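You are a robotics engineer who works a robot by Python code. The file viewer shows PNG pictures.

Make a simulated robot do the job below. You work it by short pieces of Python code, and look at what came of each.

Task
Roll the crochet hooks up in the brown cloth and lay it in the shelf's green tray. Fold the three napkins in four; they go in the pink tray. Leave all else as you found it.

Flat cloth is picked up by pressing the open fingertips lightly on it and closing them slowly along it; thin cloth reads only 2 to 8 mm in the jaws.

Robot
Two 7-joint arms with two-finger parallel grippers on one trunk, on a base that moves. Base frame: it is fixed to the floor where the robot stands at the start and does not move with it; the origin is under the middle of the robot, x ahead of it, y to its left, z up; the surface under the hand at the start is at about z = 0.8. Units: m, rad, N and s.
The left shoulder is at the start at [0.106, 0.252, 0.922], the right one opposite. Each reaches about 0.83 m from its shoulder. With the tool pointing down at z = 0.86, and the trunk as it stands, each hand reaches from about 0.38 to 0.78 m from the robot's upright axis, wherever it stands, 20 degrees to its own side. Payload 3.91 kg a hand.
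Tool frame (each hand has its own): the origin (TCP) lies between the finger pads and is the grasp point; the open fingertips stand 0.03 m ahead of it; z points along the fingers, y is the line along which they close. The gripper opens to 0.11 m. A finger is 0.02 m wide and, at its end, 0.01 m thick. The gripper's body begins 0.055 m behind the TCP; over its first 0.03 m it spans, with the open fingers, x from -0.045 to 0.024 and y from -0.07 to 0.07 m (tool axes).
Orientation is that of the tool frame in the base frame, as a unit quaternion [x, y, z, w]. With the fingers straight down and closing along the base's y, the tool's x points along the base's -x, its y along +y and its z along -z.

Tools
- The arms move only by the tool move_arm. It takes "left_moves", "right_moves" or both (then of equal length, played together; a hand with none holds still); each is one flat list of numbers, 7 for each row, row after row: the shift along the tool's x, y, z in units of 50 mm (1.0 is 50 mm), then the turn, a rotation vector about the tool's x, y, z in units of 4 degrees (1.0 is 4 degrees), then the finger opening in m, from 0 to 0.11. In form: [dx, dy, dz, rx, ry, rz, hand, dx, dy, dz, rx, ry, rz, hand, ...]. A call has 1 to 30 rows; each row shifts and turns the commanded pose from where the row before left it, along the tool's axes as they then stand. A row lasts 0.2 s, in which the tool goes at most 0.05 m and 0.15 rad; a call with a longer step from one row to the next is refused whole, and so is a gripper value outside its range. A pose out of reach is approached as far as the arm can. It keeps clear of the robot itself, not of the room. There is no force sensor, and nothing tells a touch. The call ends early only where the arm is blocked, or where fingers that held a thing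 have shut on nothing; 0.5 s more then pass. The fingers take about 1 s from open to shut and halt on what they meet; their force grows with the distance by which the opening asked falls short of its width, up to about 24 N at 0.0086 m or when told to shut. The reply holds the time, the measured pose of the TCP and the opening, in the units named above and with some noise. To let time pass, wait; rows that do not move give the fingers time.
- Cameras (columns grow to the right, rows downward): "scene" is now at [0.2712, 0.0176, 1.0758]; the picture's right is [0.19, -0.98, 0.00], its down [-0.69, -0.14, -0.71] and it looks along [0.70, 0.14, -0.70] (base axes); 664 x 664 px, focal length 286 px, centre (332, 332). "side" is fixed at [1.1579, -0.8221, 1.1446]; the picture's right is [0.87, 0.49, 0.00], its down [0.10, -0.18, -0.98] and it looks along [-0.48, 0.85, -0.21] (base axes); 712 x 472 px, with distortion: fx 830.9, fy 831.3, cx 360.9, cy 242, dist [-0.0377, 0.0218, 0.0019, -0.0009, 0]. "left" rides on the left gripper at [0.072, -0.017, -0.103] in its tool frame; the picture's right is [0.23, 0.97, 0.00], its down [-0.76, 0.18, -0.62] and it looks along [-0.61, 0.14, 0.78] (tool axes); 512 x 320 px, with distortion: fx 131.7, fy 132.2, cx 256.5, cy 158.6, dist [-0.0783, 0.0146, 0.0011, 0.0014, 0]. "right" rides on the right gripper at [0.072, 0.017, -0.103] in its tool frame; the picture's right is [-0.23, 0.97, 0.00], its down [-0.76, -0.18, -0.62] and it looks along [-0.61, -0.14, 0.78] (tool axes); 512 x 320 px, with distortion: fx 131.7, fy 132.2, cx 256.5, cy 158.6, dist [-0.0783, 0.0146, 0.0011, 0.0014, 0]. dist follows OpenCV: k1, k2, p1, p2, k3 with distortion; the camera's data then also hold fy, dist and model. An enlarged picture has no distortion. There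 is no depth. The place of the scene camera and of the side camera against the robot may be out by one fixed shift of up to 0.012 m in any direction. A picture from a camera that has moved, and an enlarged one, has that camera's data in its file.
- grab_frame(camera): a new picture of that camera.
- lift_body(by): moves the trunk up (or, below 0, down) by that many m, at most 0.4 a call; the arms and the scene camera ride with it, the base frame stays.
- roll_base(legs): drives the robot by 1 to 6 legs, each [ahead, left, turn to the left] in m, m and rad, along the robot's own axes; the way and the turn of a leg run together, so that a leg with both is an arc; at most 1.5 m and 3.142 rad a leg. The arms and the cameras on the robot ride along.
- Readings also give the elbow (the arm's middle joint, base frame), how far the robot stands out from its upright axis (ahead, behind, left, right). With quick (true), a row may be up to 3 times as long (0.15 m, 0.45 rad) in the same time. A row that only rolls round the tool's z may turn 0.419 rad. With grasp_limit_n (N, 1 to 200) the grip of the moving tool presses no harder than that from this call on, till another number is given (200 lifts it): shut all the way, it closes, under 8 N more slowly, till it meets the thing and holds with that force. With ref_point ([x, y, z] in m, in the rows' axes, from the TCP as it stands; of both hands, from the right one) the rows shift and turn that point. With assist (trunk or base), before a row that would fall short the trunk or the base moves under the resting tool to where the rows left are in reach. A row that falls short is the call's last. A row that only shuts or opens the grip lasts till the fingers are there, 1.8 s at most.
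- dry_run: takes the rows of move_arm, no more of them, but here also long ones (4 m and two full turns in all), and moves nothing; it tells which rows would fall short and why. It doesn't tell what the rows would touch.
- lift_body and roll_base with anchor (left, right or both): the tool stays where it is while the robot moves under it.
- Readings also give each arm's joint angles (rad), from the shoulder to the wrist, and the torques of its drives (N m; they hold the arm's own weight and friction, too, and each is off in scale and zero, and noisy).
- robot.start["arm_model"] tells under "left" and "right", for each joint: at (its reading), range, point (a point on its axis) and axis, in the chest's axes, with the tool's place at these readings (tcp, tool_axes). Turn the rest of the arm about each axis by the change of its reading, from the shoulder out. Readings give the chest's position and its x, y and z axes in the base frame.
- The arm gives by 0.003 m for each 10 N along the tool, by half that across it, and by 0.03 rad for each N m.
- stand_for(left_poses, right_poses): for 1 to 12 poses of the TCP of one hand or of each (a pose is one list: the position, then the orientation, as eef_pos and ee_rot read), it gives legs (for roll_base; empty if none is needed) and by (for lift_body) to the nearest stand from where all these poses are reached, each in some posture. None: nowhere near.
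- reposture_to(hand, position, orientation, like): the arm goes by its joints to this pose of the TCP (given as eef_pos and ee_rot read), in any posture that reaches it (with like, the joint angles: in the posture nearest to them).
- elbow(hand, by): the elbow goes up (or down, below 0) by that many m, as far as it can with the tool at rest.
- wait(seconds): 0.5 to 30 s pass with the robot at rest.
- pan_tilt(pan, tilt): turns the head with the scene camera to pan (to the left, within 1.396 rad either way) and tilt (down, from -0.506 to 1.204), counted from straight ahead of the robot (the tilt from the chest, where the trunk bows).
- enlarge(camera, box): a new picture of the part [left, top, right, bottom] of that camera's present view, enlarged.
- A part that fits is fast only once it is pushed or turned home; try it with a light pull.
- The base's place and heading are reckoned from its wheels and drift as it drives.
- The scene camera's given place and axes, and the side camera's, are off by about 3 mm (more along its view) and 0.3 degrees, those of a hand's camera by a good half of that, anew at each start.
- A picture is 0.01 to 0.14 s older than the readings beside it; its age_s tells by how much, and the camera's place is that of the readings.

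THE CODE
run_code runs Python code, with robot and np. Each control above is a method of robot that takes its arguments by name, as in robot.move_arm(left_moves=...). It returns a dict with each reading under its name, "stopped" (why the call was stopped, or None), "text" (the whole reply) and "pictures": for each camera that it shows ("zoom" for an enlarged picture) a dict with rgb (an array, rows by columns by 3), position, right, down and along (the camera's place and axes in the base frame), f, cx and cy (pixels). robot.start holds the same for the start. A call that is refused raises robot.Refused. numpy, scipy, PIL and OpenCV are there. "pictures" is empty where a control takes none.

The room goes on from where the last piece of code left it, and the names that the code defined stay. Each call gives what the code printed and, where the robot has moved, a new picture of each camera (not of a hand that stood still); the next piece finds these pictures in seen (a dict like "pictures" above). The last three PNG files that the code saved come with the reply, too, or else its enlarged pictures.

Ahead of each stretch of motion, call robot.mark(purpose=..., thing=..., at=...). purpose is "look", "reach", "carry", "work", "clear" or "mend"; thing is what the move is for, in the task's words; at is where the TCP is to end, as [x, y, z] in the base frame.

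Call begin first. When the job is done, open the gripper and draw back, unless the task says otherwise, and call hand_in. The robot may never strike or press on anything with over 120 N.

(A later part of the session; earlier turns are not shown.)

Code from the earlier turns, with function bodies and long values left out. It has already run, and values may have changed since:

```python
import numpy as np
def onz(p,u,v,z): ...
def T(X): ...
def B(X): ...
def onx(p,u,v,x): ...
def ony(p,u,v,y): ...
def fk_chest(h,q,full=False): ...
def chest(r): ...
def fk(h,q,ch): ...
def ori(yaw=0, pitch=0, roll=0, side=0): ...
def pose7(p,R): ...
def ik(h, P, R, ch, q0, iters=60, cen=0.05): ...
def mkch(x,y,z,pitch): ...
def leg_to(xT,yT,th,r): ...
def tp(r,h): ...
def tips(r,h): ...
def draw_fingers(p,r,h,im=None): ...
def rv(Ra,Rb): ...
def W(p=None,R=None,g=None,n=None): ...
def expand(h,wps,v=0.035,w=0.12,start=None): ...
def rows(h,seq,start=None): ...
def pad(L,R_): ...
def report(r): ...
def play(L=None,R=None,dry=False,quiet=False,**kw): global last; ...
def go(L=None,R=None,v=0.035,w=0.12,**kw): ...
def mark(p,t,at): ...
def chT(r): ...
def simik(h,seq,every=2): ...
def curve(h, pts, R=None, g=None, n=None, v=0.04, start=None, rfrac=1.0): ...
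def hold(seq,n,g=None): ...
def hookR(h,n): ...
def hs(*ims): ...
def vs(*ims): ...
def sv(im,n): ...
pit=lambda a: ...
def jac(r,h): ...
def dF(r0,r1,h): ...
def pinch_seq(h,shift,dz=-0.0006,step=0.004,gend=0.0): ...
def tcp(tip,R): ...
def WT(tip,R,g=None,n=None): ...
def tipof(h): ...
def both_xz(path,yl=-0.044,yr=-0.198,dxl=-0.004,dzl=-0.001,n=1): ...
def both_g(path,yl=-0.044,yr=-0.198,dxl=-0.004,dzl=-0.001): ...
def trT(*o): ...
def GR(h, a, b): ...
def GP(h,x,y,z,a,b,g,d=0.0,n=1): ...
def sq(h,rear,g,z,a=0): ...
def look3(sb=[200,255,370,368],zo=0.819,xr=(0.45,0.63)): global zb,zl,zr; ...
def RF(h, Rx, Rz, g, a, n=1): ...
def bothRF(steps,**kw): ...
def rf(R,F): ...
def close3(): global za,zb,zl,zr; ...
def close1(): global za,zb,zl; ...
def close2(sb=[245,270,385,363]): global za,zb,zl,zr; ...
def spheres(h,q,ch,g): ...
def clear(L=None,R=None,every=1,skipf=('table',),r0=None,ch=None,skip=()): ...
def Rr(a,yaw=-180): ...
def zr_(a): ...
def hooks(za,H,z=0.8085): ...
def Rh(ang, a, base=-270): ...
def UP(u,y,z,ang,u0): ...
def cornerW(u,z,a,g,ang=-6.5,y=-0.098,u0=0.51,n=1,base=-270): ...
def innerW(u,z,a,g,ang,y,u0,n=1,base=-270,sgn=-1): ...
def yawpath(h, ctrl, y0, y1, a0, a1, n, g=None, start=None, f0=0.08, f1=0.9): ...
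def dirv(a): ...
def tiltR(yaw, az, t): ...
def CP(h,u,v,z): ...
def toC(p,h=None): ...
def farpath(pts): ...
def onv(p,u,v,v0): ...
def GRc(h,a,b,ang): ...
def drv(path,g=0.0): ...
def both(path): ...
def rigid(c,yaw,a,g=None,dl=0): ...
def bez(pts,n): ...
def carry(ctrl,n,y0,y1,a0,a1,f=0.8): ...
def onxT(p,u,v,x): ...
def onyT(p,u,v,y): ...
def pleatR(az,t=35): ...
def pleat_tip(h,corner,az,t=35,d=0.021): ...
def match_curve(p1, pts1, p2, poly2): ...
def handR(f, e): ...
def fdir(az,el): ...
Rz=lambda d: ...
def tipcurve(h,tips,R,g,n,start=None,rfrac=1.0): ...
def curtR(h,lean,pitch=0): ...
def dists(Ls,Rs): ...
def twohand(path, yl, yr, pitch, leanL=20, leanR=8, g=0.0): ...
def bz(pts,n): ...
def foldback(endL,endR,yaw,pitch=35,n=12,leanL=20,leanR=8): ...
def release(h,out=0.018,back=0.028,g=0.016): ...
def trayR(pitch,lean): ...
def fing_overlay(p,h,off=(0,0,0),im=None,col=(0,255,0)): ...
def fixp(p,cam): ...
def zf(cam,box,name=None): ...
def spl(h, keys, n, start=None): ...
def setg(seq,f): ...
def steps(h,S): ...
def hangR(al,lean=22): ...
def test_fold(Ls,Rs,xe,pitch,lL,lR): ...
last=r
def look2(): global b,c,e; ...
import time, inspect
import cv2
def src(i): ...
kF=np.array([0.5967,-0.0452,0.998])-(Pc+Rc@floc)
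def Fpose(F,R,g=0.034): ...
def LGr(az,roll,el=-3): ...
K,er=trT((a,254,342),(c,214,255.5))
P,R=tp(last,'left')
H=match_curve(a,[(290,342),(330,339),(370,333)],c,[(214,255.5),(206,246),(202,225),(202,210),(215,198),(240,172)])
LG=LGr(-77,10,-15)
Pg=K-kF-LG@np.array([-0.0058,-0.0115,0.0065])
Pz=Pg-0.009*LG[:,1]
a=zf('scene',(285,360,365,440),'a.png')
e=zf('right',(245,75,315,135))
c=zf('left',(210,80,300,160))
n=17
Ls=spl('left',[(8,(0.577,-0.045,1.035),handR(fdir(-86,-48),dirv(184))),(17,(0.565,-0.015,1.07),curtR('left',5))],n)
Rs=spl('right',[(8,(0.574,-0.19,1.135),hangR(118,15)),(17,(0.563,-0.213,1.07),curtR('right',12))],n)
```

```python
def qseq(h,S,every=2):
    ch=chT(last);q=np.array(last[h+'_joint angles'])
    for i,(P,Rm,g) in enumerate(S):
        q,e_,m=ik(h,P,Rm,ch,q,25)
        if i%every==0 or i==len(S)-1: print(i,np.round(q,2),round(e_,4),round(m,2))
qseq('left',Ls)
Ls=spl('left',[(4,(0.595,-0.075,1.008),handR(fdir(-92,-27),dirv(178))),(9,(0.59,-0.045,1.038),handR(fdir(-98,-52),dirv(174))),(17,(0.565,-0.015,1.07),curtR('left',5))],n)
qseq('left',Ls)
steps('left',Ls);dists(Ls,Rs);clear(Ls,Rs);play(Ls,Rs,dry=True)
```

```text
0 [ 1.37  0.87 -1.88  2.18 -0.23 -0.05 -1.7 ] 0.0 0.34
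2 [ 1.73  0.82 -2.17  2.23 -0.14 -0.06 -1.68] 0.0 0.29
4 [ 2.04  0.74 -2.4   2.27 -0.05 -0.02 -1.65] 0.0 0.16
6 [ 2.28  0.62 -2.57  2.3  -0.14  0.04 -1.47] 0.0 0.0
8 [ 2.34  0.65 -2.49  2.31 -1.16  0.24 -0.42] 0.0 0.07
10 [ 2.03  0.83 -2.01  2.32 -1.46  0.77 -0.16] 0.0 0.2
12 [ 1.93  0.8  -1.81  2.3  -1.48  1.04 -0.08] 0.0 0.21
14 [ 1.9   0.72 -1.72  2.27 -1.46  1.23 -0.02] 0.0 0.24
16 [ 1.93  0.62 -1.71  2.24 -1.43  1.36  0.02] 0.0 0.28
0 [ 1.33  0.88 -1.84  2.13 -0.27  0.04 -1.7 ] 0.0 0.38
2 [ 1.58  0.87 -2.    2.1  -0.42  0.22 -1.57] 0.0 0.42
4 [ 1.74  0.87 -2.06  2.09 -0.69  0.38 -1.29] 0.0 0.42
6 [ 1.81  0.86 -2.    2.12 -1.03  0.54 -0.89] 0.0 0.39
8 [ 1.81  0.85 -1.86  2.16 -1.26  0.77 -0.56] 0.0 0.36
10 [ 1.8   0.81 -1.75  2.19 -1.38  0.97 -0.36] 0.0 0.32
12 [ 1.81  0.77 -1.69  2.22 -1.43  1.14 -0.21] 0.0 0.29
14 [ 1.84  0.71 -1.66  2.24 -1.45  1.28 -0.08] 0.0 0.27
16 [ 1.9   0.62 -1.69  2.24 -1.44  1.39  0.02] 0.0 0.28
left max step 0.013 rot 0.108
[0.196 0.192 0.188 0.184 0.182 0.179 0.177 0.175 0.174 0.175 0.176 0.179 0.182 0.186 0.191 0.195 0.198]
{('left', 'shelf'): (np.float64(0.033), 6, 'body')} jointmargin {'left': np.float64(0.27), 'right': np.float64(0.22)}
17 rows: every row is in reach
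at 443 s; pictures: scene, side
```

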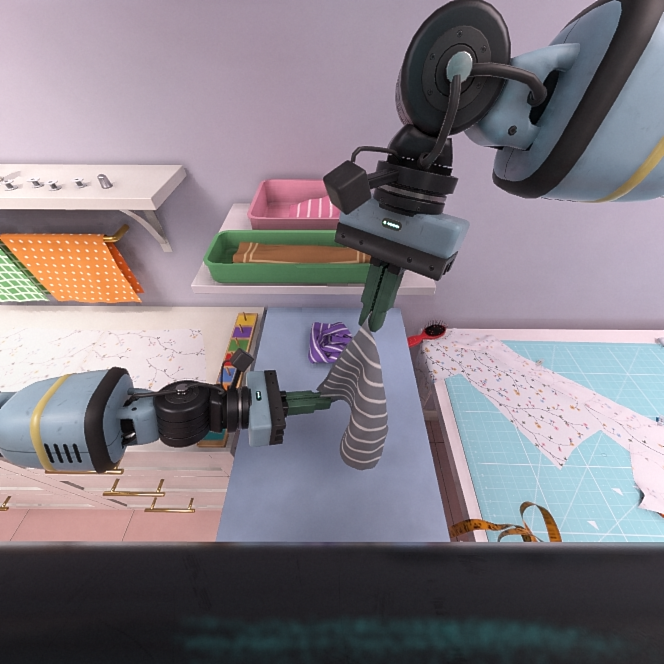

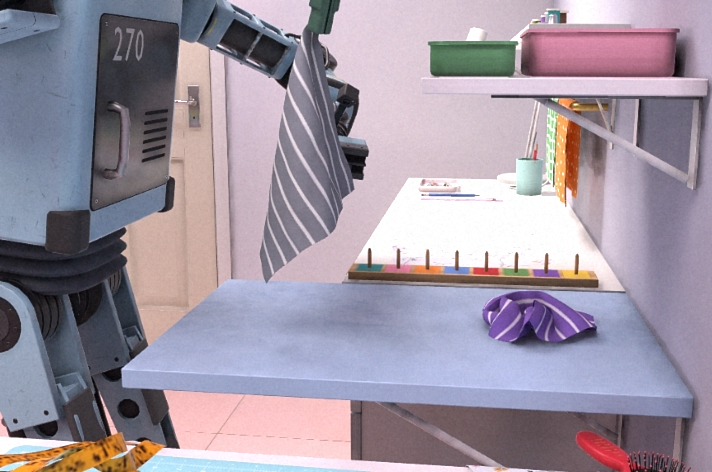

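```python
mark('work','grey napkin',Ls[-1][0])
r=play(Ls,Rs)
time.sleep(1.0)
a=zf('scene',(220,290,450,520),'a.png');b=zf('side',(200,80,460,330),'b.png')
c=zf('left',(190,0,330,140));e=zf('right',(180,0,320,140))
sv(vs(cv2.resize(c['rgb'],None,fx=2,fy=2,interpolation=cv2.INTER_CUBIC),cv2.resize(e['rgb'],None,fx=2,fy=2,interpolation=cv2.INTER_CUBIC)),'c.png')
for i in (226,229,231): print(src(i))
```

```text
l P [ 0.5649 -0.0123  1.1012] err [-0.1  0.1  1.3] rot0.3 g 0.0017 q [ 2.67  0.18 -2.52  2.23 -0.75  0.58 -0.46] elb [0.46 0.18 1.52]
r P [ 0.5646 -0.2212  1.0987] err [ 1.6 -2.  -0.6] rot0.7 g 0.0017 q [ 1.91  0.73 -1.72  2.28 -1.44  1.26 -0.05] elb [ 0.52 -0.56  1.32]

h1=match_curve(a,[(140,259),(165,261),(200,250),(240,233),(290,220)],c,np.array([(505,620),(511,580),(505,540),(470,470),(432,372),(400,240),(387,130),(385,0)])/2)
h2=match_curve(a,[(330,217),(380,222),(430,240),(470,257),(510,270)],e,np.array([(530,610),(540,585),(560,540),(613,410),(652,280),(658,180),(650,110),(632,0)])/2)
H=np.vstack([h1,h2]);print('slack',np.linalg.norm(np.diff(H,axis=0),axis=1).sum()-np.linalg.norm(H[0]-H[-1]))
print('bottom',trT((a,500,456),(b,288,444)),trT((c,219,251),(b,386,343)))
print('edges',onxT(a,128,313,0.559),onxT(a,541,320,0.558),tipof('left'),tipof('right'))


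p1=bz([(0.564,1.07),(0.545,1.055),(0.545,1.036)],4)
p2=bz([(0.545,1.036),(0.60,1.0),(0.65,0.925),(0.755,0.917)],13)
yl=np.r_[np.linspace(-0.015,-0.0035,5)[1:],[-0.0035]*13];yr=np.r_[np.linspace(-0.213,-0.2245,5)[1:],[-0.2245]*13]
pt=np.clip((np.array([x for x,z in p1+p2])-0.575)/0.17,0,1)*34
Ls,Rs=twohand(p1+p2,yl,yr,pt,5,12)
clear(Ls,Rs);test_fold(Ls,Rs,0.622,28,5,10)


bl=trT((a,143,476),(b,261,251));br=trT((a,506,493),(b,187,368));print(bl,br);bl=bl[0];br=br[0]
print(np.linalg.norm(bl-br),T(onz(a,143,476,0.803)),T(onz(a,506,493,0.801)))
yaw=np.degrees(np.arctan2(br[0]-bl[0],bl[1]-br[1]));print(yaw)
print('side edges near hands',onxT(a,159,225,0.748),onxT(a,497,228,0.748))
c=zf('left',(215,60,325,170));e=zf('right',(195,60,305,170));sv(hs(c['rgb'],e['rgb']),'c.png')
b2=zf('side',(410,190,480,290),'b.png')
at 447 s; pictures: scene, right, left, side, a.png, b.png, c.png
```

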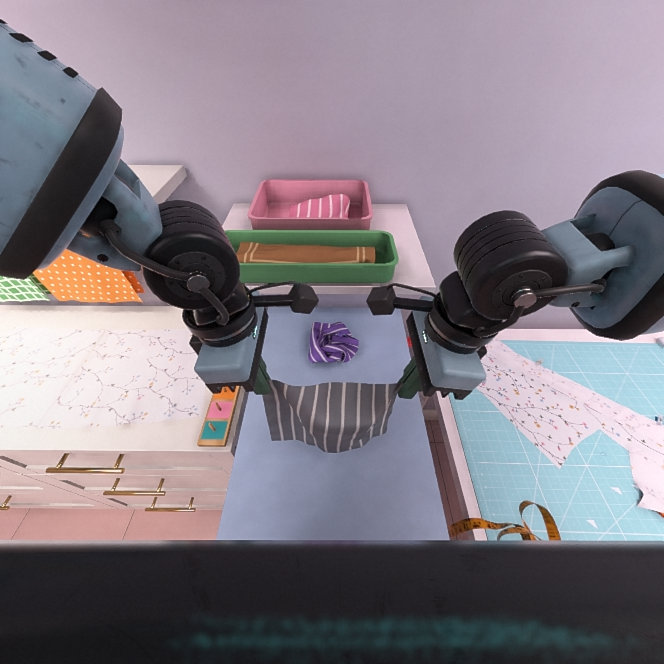

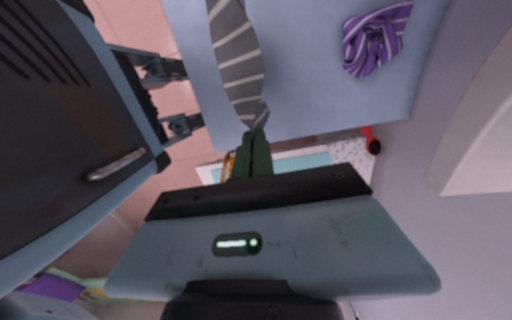

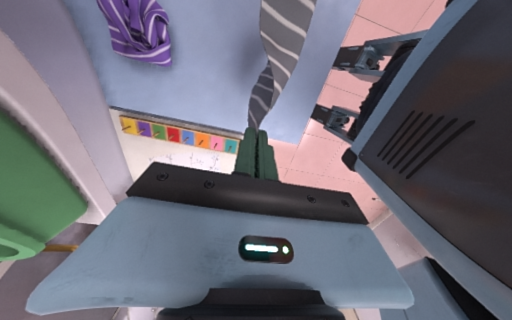

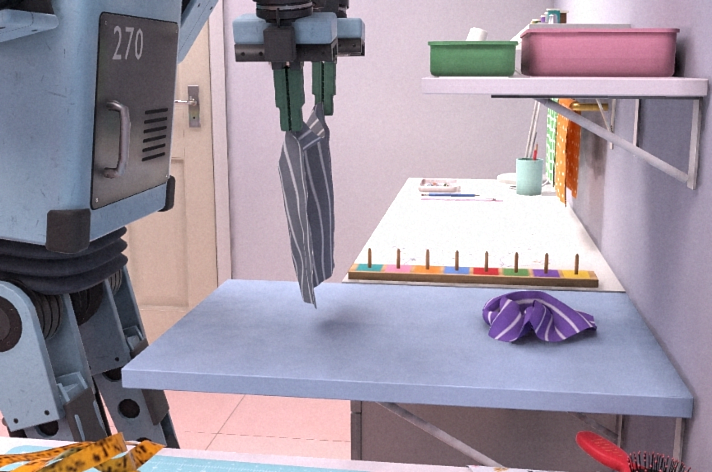

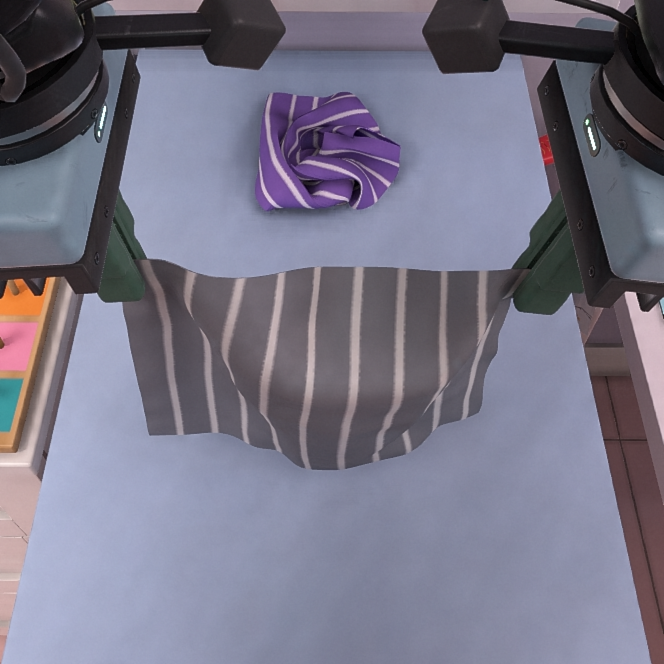

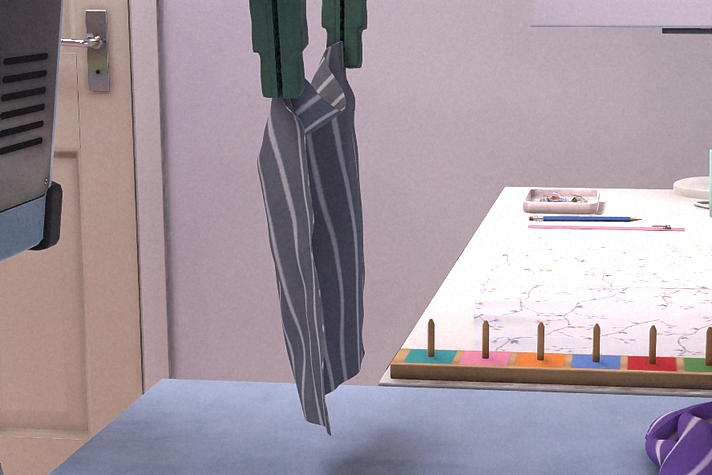

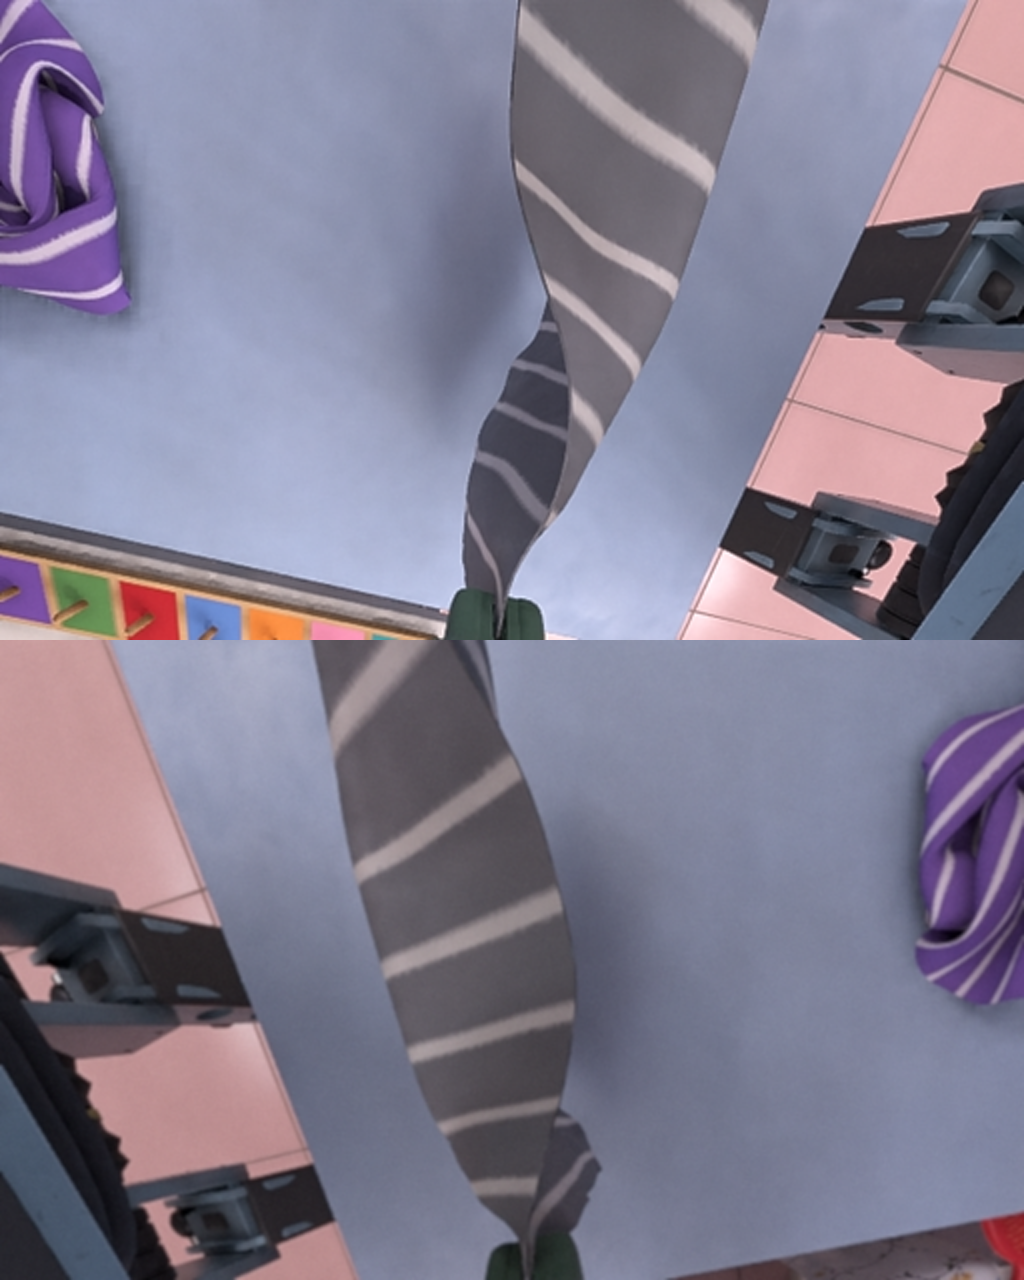

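```python
h1=match_curve(a,[(143,260),(165,261),(193,272),(215,277),(243,278),(282,273),(319,267)],c,np.array([(500,620),(512,575),(545,525),(565,460),(571,400),(548,285),(515,160),(510,90),(520,0)])/2)
h2=match_curve(a,[(360,267),(403,268),(445,271),(483,270),(520,269)],e,np.array([(528,600),(537,545),(558,470),(574,365),(560,255),(520,125),(498,80),(460,0)])/2)
H=np.vstack([h1,h2]);print('slack',np.linalg.norm(np.diff(H,axis=0),axis=1).sum()-np.linalg.norm(H[0]-H[-1]))
print('edges',onxT(a,123,305,0.559),onxT(a,513,300,0.558),tipof('left'),tipof('right'))
print('bottom',trT((a,149,435),(b,364,360)),trT((a,480,412),(b,330,436)))
p1=bz([(0.564,1.07),(0.545,1.055),(0.545,1.036)],4)
p2=bz([(0.545,1.036),(0.60,1.0),(0.65,0.925),(0.755,0.917)],13)
yl=np.r_[np.linspace(-0.015,-0.0035,5)[1:],[-0.0035]*13];yr=np.r_[np.linspace(-0.213,-0.2245,5)[1:],[-0.2245]*13]
pt=np.clip((np.array([x for x,z in p1+p2])-0.575)/0.17,0,1)*34
Ls,Rs=twohand(p1+p2,yl,yr,pt,5,12)
clear(Ls,Rs);test_fold(Ls,Rs,0.632,28,5,10)
```

```text
(143, 260) [251. 306.] [ 0.5615 -0.0253  1.0932] [0.0002, 0.0002]
(165, 261) [259. 284.] [ 0.5607 -0.0362  1.0934] [0.0001, 0.0001]
(193, 272) [275. 254.] [ 0.5566 -0.0497  1.0905] [0.0001, 0.0001]
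(215, 277) [283. 229.] [ 0.5558 -0.0596  1.0873] [0.0002, 0.0002]
(243, 278) [284. 193.] [ 0.5584 -0.0724  1.082 ] [0.0002, 0.0002]
(282, 273) [272. 134.] [ 0.568  -0.0907  1.0709] [0.0, 0.0]
(319, 267) [257.  71.] [ 0.5783 -0.1092  1.0599] [0.0001, 0.0001]
(360, 267) [278. 121.] [ 0.5794 -0.1304  1.0583] [0.0001, 0.0001]
(403, 268) [287. 179.] [ 0.5791 -0.1528  1.058 ] [0.0001, 0.0001]
(445, 271) [280. 228.] [ 0.5718 -0.1733  1.0671] [0.0001, 0.0001]
(483, 270) [269. 269.] [ 0.5636 -0.1893  1.0818] [0.0, 0.0]
(520, 269) [264. 300.] [ 0.5586 -0.2031  1.0907] [0.0019, 0.0019]
slack 0.027022654536963453
edges [ 0.559  -0.0093  1.054 ] [ 0.558  -0.2064  1.0625] [ 0.565 -0.015  1.07 ] [ 0.563 -0.213  1.07 ]
bottom (array([0.571 , 0.0124, 0.8436]), [0.0005, 0.0005]) (array([ 0.5871, -0.2234,  0.8505]), [0.0006, 0.0006])
{('left', 'shelf'): (np.float64(0.024), 16, 'wrist'), ('left', 'green'): (np.float64(0.038), 16, 'wrist'), ('right', 'shelf'): (np.float64(0.024), 16, 'wrist')} jointmargin {'left': np.float64(0.2), 'right': np.float64(0.15)}
0.632 28 5 10 29 rows: every row is in reach
at 447 s; pictures: scene, side
```

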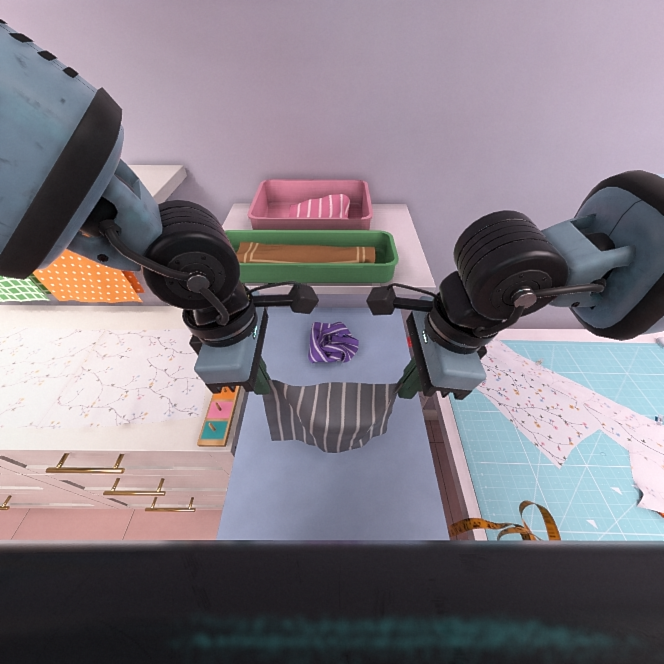

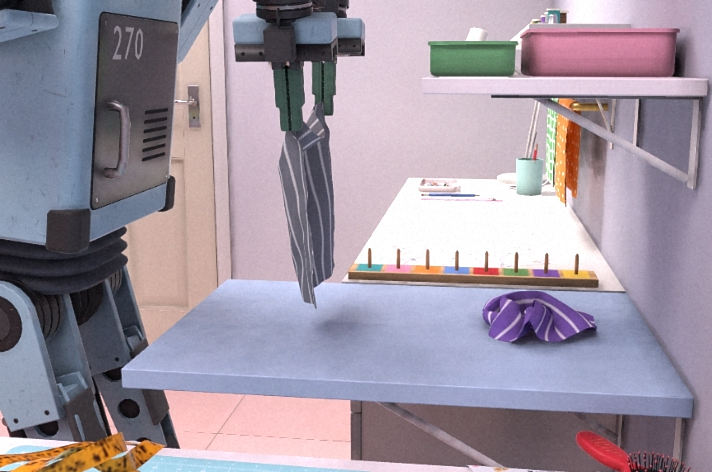

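```python
yl=np.r_[np.linspace(-0.015,-0.0025,5)[1:],[-0.0025]*13];yr=np.r_[np.linspace(-0.213,-0.2255,5)[1:],[-0.2255]*13]
Ls,Rs=twohand(p1+p2,yl,yr,pt,5,12)
mark('work','grey napkin',Ls[-1][0])
r=play(Ls,Rs)
a=zf('scene',(235,290,435,490),'a.png');b=zf('side',(270,180,530,400),'b.png')
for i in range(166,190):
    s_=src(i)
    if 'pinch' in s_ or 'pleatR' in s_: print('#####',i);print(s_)
```

```text
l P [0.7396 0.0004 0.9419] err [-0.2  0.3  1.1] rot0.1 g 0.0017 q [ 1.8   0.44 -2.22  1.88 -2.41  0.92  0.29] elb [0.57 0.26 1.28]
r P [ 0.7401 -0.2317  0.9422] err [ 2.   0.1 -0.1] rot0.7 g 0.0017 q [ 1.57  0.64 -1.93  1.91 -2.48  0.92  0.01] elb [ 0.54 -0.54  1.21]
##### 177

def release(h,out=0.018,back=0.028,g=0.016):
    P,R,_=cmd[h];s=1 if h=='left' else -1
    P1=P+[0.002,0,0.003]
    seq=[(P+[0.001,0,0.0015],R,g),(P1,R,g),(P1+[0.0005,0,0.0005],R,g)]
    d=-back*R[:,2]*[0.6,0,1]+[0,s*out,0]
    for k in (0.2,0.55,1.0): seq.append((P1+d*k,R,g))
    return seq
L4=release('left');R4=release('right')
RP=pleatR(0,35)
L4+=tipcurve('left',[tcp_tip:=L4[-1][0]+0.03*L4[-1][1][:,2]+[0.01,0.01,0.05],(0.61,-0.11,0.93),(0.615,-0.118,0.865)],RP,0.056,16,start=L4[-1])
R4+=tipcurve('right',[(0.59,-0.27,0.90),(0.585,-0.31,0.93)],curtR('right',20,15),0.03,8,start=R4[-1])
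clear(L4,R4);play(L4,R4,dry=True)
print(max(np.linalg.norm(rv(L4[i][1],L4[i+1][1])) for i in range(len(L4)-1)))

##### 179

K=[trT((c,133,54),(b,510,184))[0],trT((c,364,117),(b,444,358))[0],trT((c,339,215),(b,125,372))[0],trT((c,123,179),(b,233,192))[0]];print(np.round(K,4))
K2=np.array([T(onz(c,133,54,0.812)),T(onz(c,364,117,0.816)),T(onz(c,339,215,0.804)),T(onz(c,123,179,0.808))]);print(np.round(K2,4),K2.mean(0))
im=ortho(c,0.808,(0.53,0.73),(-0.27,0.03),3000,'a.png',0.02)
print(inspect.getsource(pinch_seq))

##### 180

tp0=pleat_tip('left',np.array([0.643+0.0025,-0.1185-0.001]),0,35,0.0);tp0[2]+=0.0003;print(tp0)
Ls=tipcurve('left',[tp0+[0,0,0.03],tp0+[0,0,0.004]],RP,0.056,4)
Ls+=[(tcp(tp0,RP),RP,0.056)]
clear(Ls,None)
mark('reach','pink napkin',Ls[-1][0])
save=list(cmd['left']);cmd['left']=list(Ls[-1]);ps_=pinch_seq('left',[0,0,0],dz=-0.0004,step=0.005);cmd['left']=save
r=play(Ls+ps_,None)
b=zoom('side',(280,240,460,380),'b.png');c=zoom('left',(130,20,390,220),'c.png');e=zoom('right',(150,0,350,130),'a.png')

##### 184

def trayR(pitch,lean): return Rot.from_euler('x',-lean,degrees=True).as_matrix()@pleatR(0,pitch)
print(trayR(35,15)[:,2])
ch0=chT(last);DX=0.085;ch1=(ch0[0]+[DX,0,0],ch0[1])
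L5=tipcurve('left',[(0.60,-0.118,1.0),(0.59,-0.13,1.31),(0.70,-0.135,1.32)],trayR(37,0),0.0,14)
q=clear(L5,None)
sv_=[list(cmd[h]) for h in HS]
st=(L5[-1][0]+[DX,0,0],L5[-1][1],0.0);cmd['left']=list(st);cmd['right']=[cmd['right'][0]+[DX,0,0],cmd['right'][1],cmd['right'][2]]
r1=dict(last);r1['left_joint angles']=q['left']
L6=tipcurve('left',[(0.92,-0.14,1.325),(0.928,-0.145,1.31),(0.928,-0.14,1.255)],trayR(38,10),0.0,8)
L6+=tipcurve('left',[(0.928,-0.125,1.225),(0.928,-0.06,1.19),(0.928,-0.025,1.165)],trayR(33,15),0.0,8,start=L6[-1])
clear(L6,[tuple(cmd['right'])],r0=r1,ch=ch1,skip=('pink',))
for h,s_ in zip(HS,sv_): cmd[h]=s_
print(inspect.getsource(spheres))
at 451 s; pictures: scene, right, left, side, a.png, b.png
```

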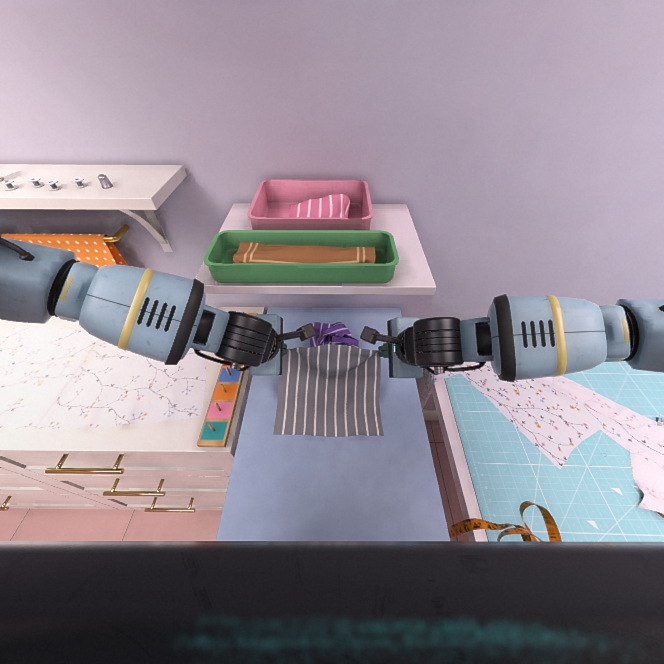

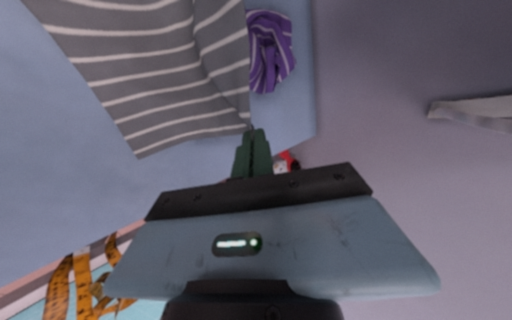

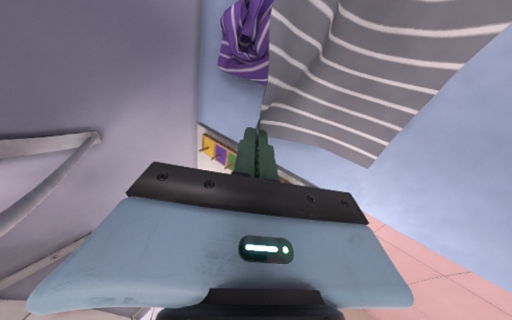

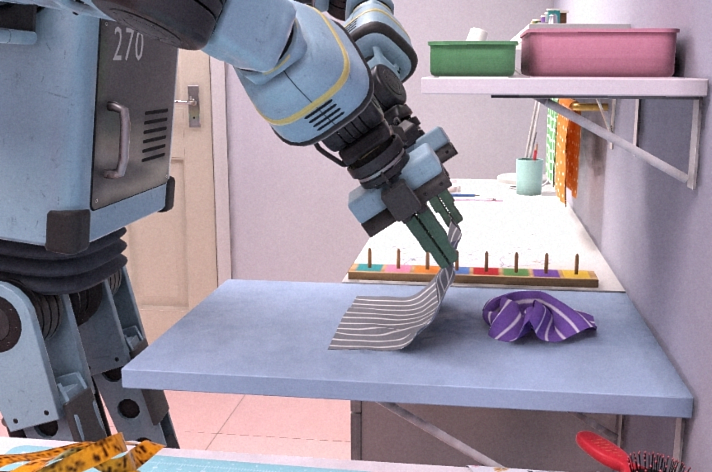

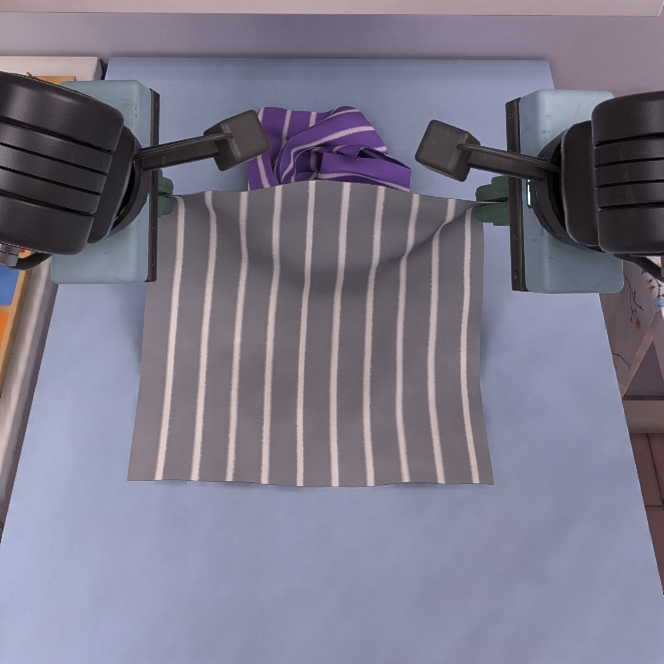

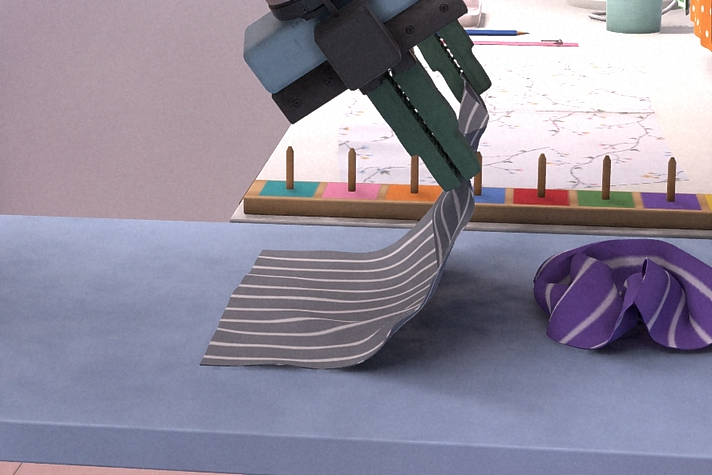

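```python
bl=trT((a,127,480),(b,262,250));br=trT((a,494,485),(b,200,365));print(bl,br);bl=bl[0];br=br[0]
print(np.linalg.norm(bl-br),T(onz(a,127,480,0.803)),T(onz(a,494,485,0.801)))
yaw=np.degrees(np.arctan2(br[0]-bl[0],bl[1]-br[1]));print(yaw)
print('side edges near hands',onxT(a,161,215,0.748),onxT(a,484,228,0.748),tipof('left'),tipof('right'))
c=zf('left',(215,60,325,170));e=zf('right',(195,60,305,170));sv(hs(c['rgb'],e['rgb']),'c.png')
b2=zf('side',(410,190,480,290),'b.png')
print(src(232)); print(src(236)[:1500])
```

```text
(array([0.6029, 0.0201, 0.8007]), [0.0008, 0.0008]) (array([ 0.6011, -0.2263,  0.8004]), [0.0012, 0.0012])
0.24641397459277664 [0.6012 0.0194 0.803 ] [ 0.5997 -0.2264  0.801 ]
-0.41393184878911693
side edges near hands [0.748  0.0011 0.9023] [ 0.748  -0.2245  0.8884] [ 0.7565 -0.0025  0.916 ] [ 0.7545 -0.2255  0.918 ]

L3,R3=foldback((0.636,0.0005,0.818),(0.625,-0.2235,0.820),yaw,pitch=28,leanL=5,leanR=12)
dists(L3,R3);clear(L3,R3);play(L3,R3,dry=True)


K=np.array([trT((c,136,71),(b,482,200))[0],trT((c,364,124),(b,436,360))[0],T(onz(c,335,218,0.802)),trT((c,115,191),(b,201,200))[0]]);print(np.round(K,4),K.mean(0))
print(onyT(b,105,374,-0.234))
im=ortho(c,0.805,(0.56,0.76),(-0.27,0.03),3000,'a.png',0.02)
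at 451 s; pictures: c.png, b.png
```

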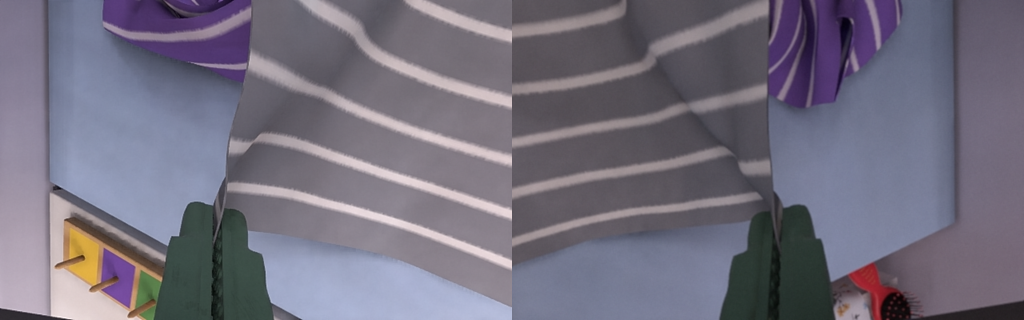

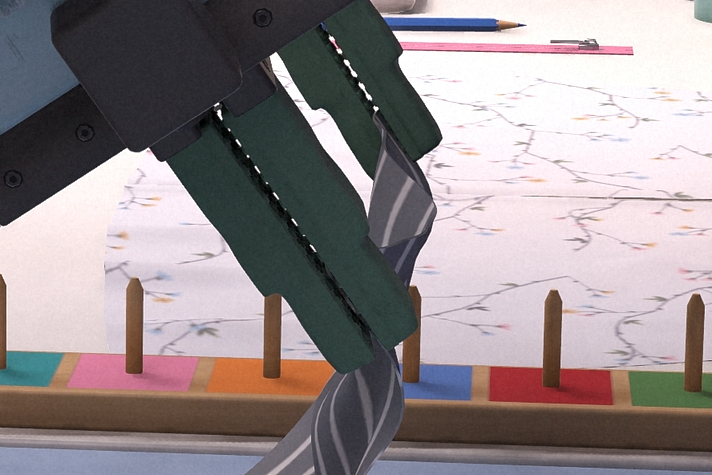

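```python
top=[(180,197),(209,191),(244,192),(278,185),(311,181),(346,182),(381,188),(415,195),(451,200),(470,207)]
bot=[(159,480),(194,481),(230,482),(265,483),(300,486),(335,486),(370,485),(405,483),(441,484),(475,484)]
tt=np.array([onxT(a,*p,0.752) for p in top]);bb=np.array([T(onz(a,*p,0.802)) for p in bot])
print(np.round(tt[:,1],4));print(np.round(bb[:,1],4));print(np.round(bb[:,1]-tt[:,1],4),np.round(bb[:,0],4))
L3,R3=foldback((0.6395,0.0045,0.818),(0.6375,-0.2200,0.820),0,pitch=28,leanL=5,leanR=12)
dists(L3,R3);clear(L3,R3);play(L3,R3,dry=True)
```

```text
[-0.0134 -0.0338 -0.0575 -0.0809 -0.1032 -0.1266 -0.1504 -0.1739 -0.1989 -0.2129]
[-0.0018 -0.0254 -0.0496 -0.0731 -0.0965 -0.1199 -0.1433 -0.1668 -0.1908 -0.2136]
[ 0.0115  0.0084  0.008   0.0079  0.0066  0.0067  0.0071  0.0071  0.0081 -0.0007] [0.6017 0.6011 0.6005 0.6    0.598  0.5982 0.5989 0.6004 0.5998 0.5999]
[0.223 0.223 0.223 0.224 0.224 0.224 0.224 0.224 0.224 0.224 0.225 0.225]
{('left', 'shelf'): (np.float64(0.031), 0, 'wrist'), ('right', 'shelf'): (np.float64(0.031), 0, 'wrist')} jointmargin {'left': np.float64(0.14), 'right': np.float64(0.1)}
12 rows: every row is in reach
at 451 s; pictures: scene, side
```

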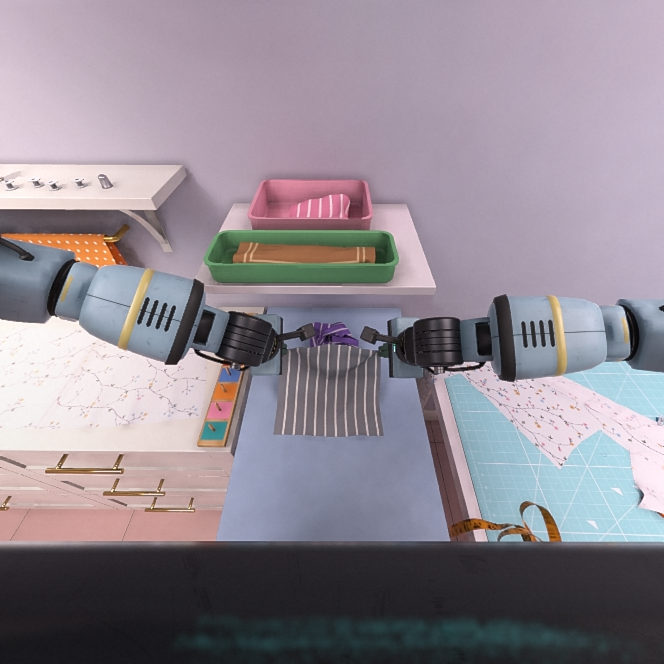

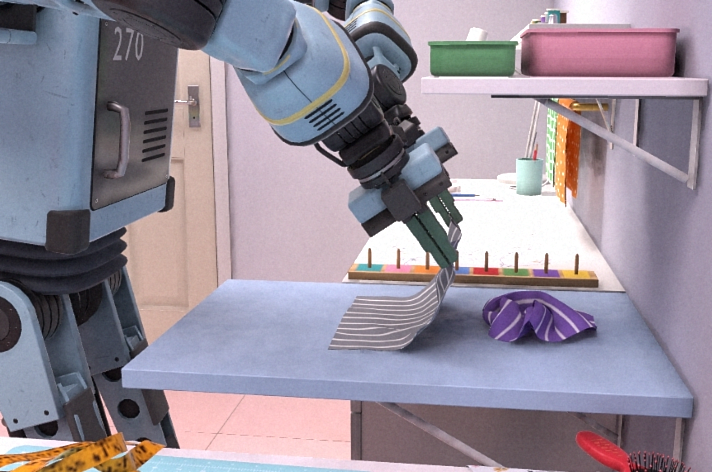

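```python
mark('work','grey napkin',L3[-1][0])
r=play(L3,R3)
a=zf('scene',(245,330,425,510),'a.png');b=zf('side',(280,220,480,400),'b.png')
```

```text
l P [0.625  0.0072 0.8459] err [-0.5  0.   1.5] rot0.3 g 0.0017 q [ 1.53  0.49 -2.24  2.03 -2.68  1.08  0.46] elb [0.56 0.28 1.19]
r P [ 0.6262 -0.228   0.8455] err [ 2.5 -1.7 -0.4] rot0.7 g 0.0017 q [ 1.33  0.65 -2.01  2.04 -2.75  1.02  0.23] elb [ 0.52 -0.54  1.15]
at 454 s; pictures: scene, right, left, side, a.png, b.png
```

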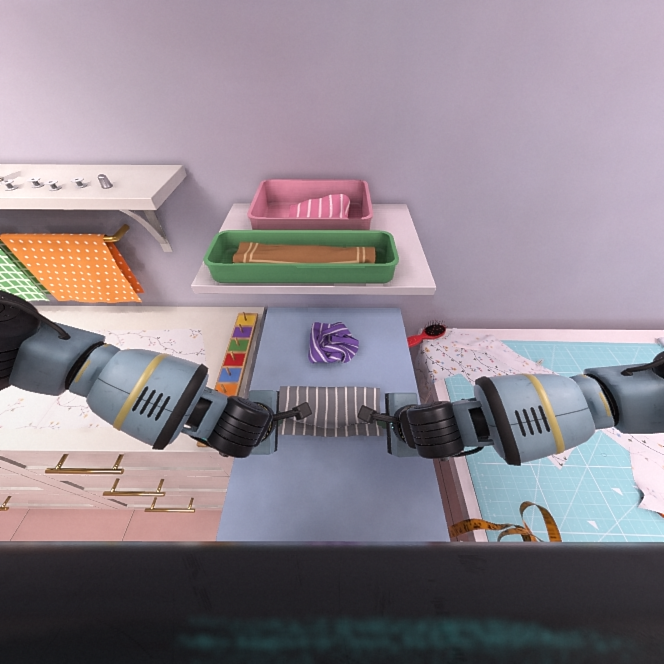

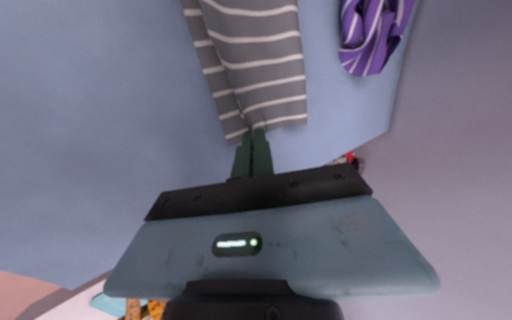

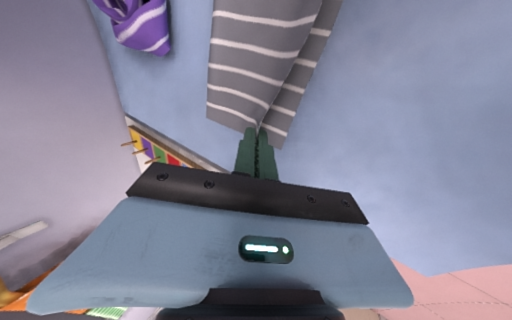

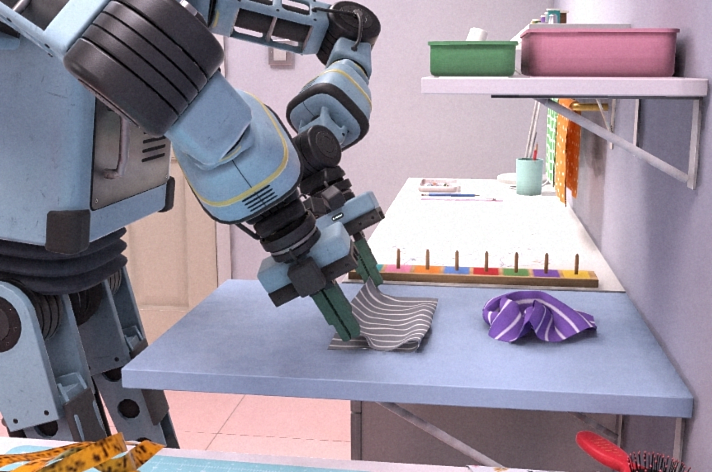

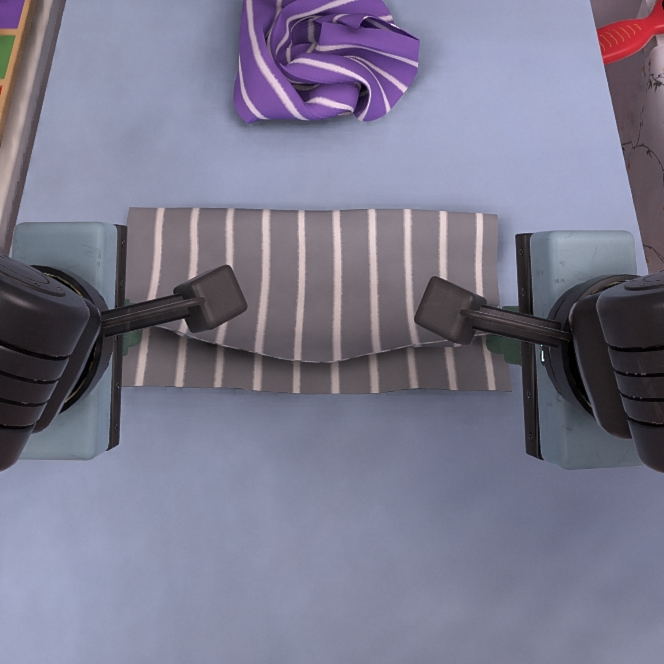

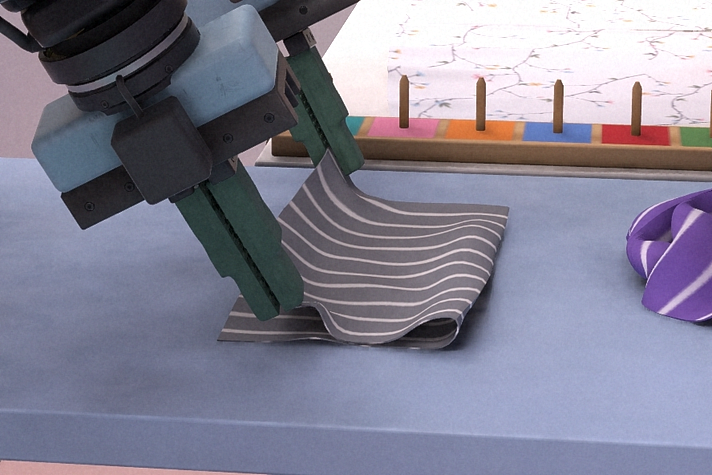

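```python
print(trT((a,129,207),(b,508,207)),trT((a,498,214),(b,459,325)))
print(T(onz(a,320,211,0.812)),T(onz(a,320,393,0.802)),T(onz(a,512,392,0.801)), 'hem centre',T(onz(a,320,361,0.815)))
S=[(222,336),(300,335),(340,345),(400,346),(440,347),(456,337),(459,322),(445,316),(420,323),(390,338),(360,341),(338,335),(327,318),(318,305)]
Q=np.array([onyT(b,*p,-0.2255) for p in S]);print(np.round(Q[:,[0,2]],4))
```

```text
(array([0.7266, 0.0204, 0.801 ]), [0.0007, 0.0007]) (array([ 0.7147, -0.2283,  0.8141]), [0.0008, 0.0008])
[ 0.7168 -0.1101  0.812 ] [ 0.5981 -0.1107  0.802 ] [ 0.5996 -0.2263  0.801 ] hem centre [ 0.6124 -0.1106  0.815 ]
[[0.6039 0.803 ]
 [0.641  0.8052]
 [0.6599 0.8012]
 [0.688  0.802 ]
 [0.7066 0.8024]
 [0.714  0.8077]
 [0.7153 0.815 ]
 [0.7087 0.8176]
 [0.6972 0.8137]
 [0.6833 0.8057]
 [0.6692 0.8036]
 [0.6589 0.8061]
 [0.6537 0.8141]
 [0.6495 0.8203]]
at 454 s; pictures: none, as the robot has not moved
```

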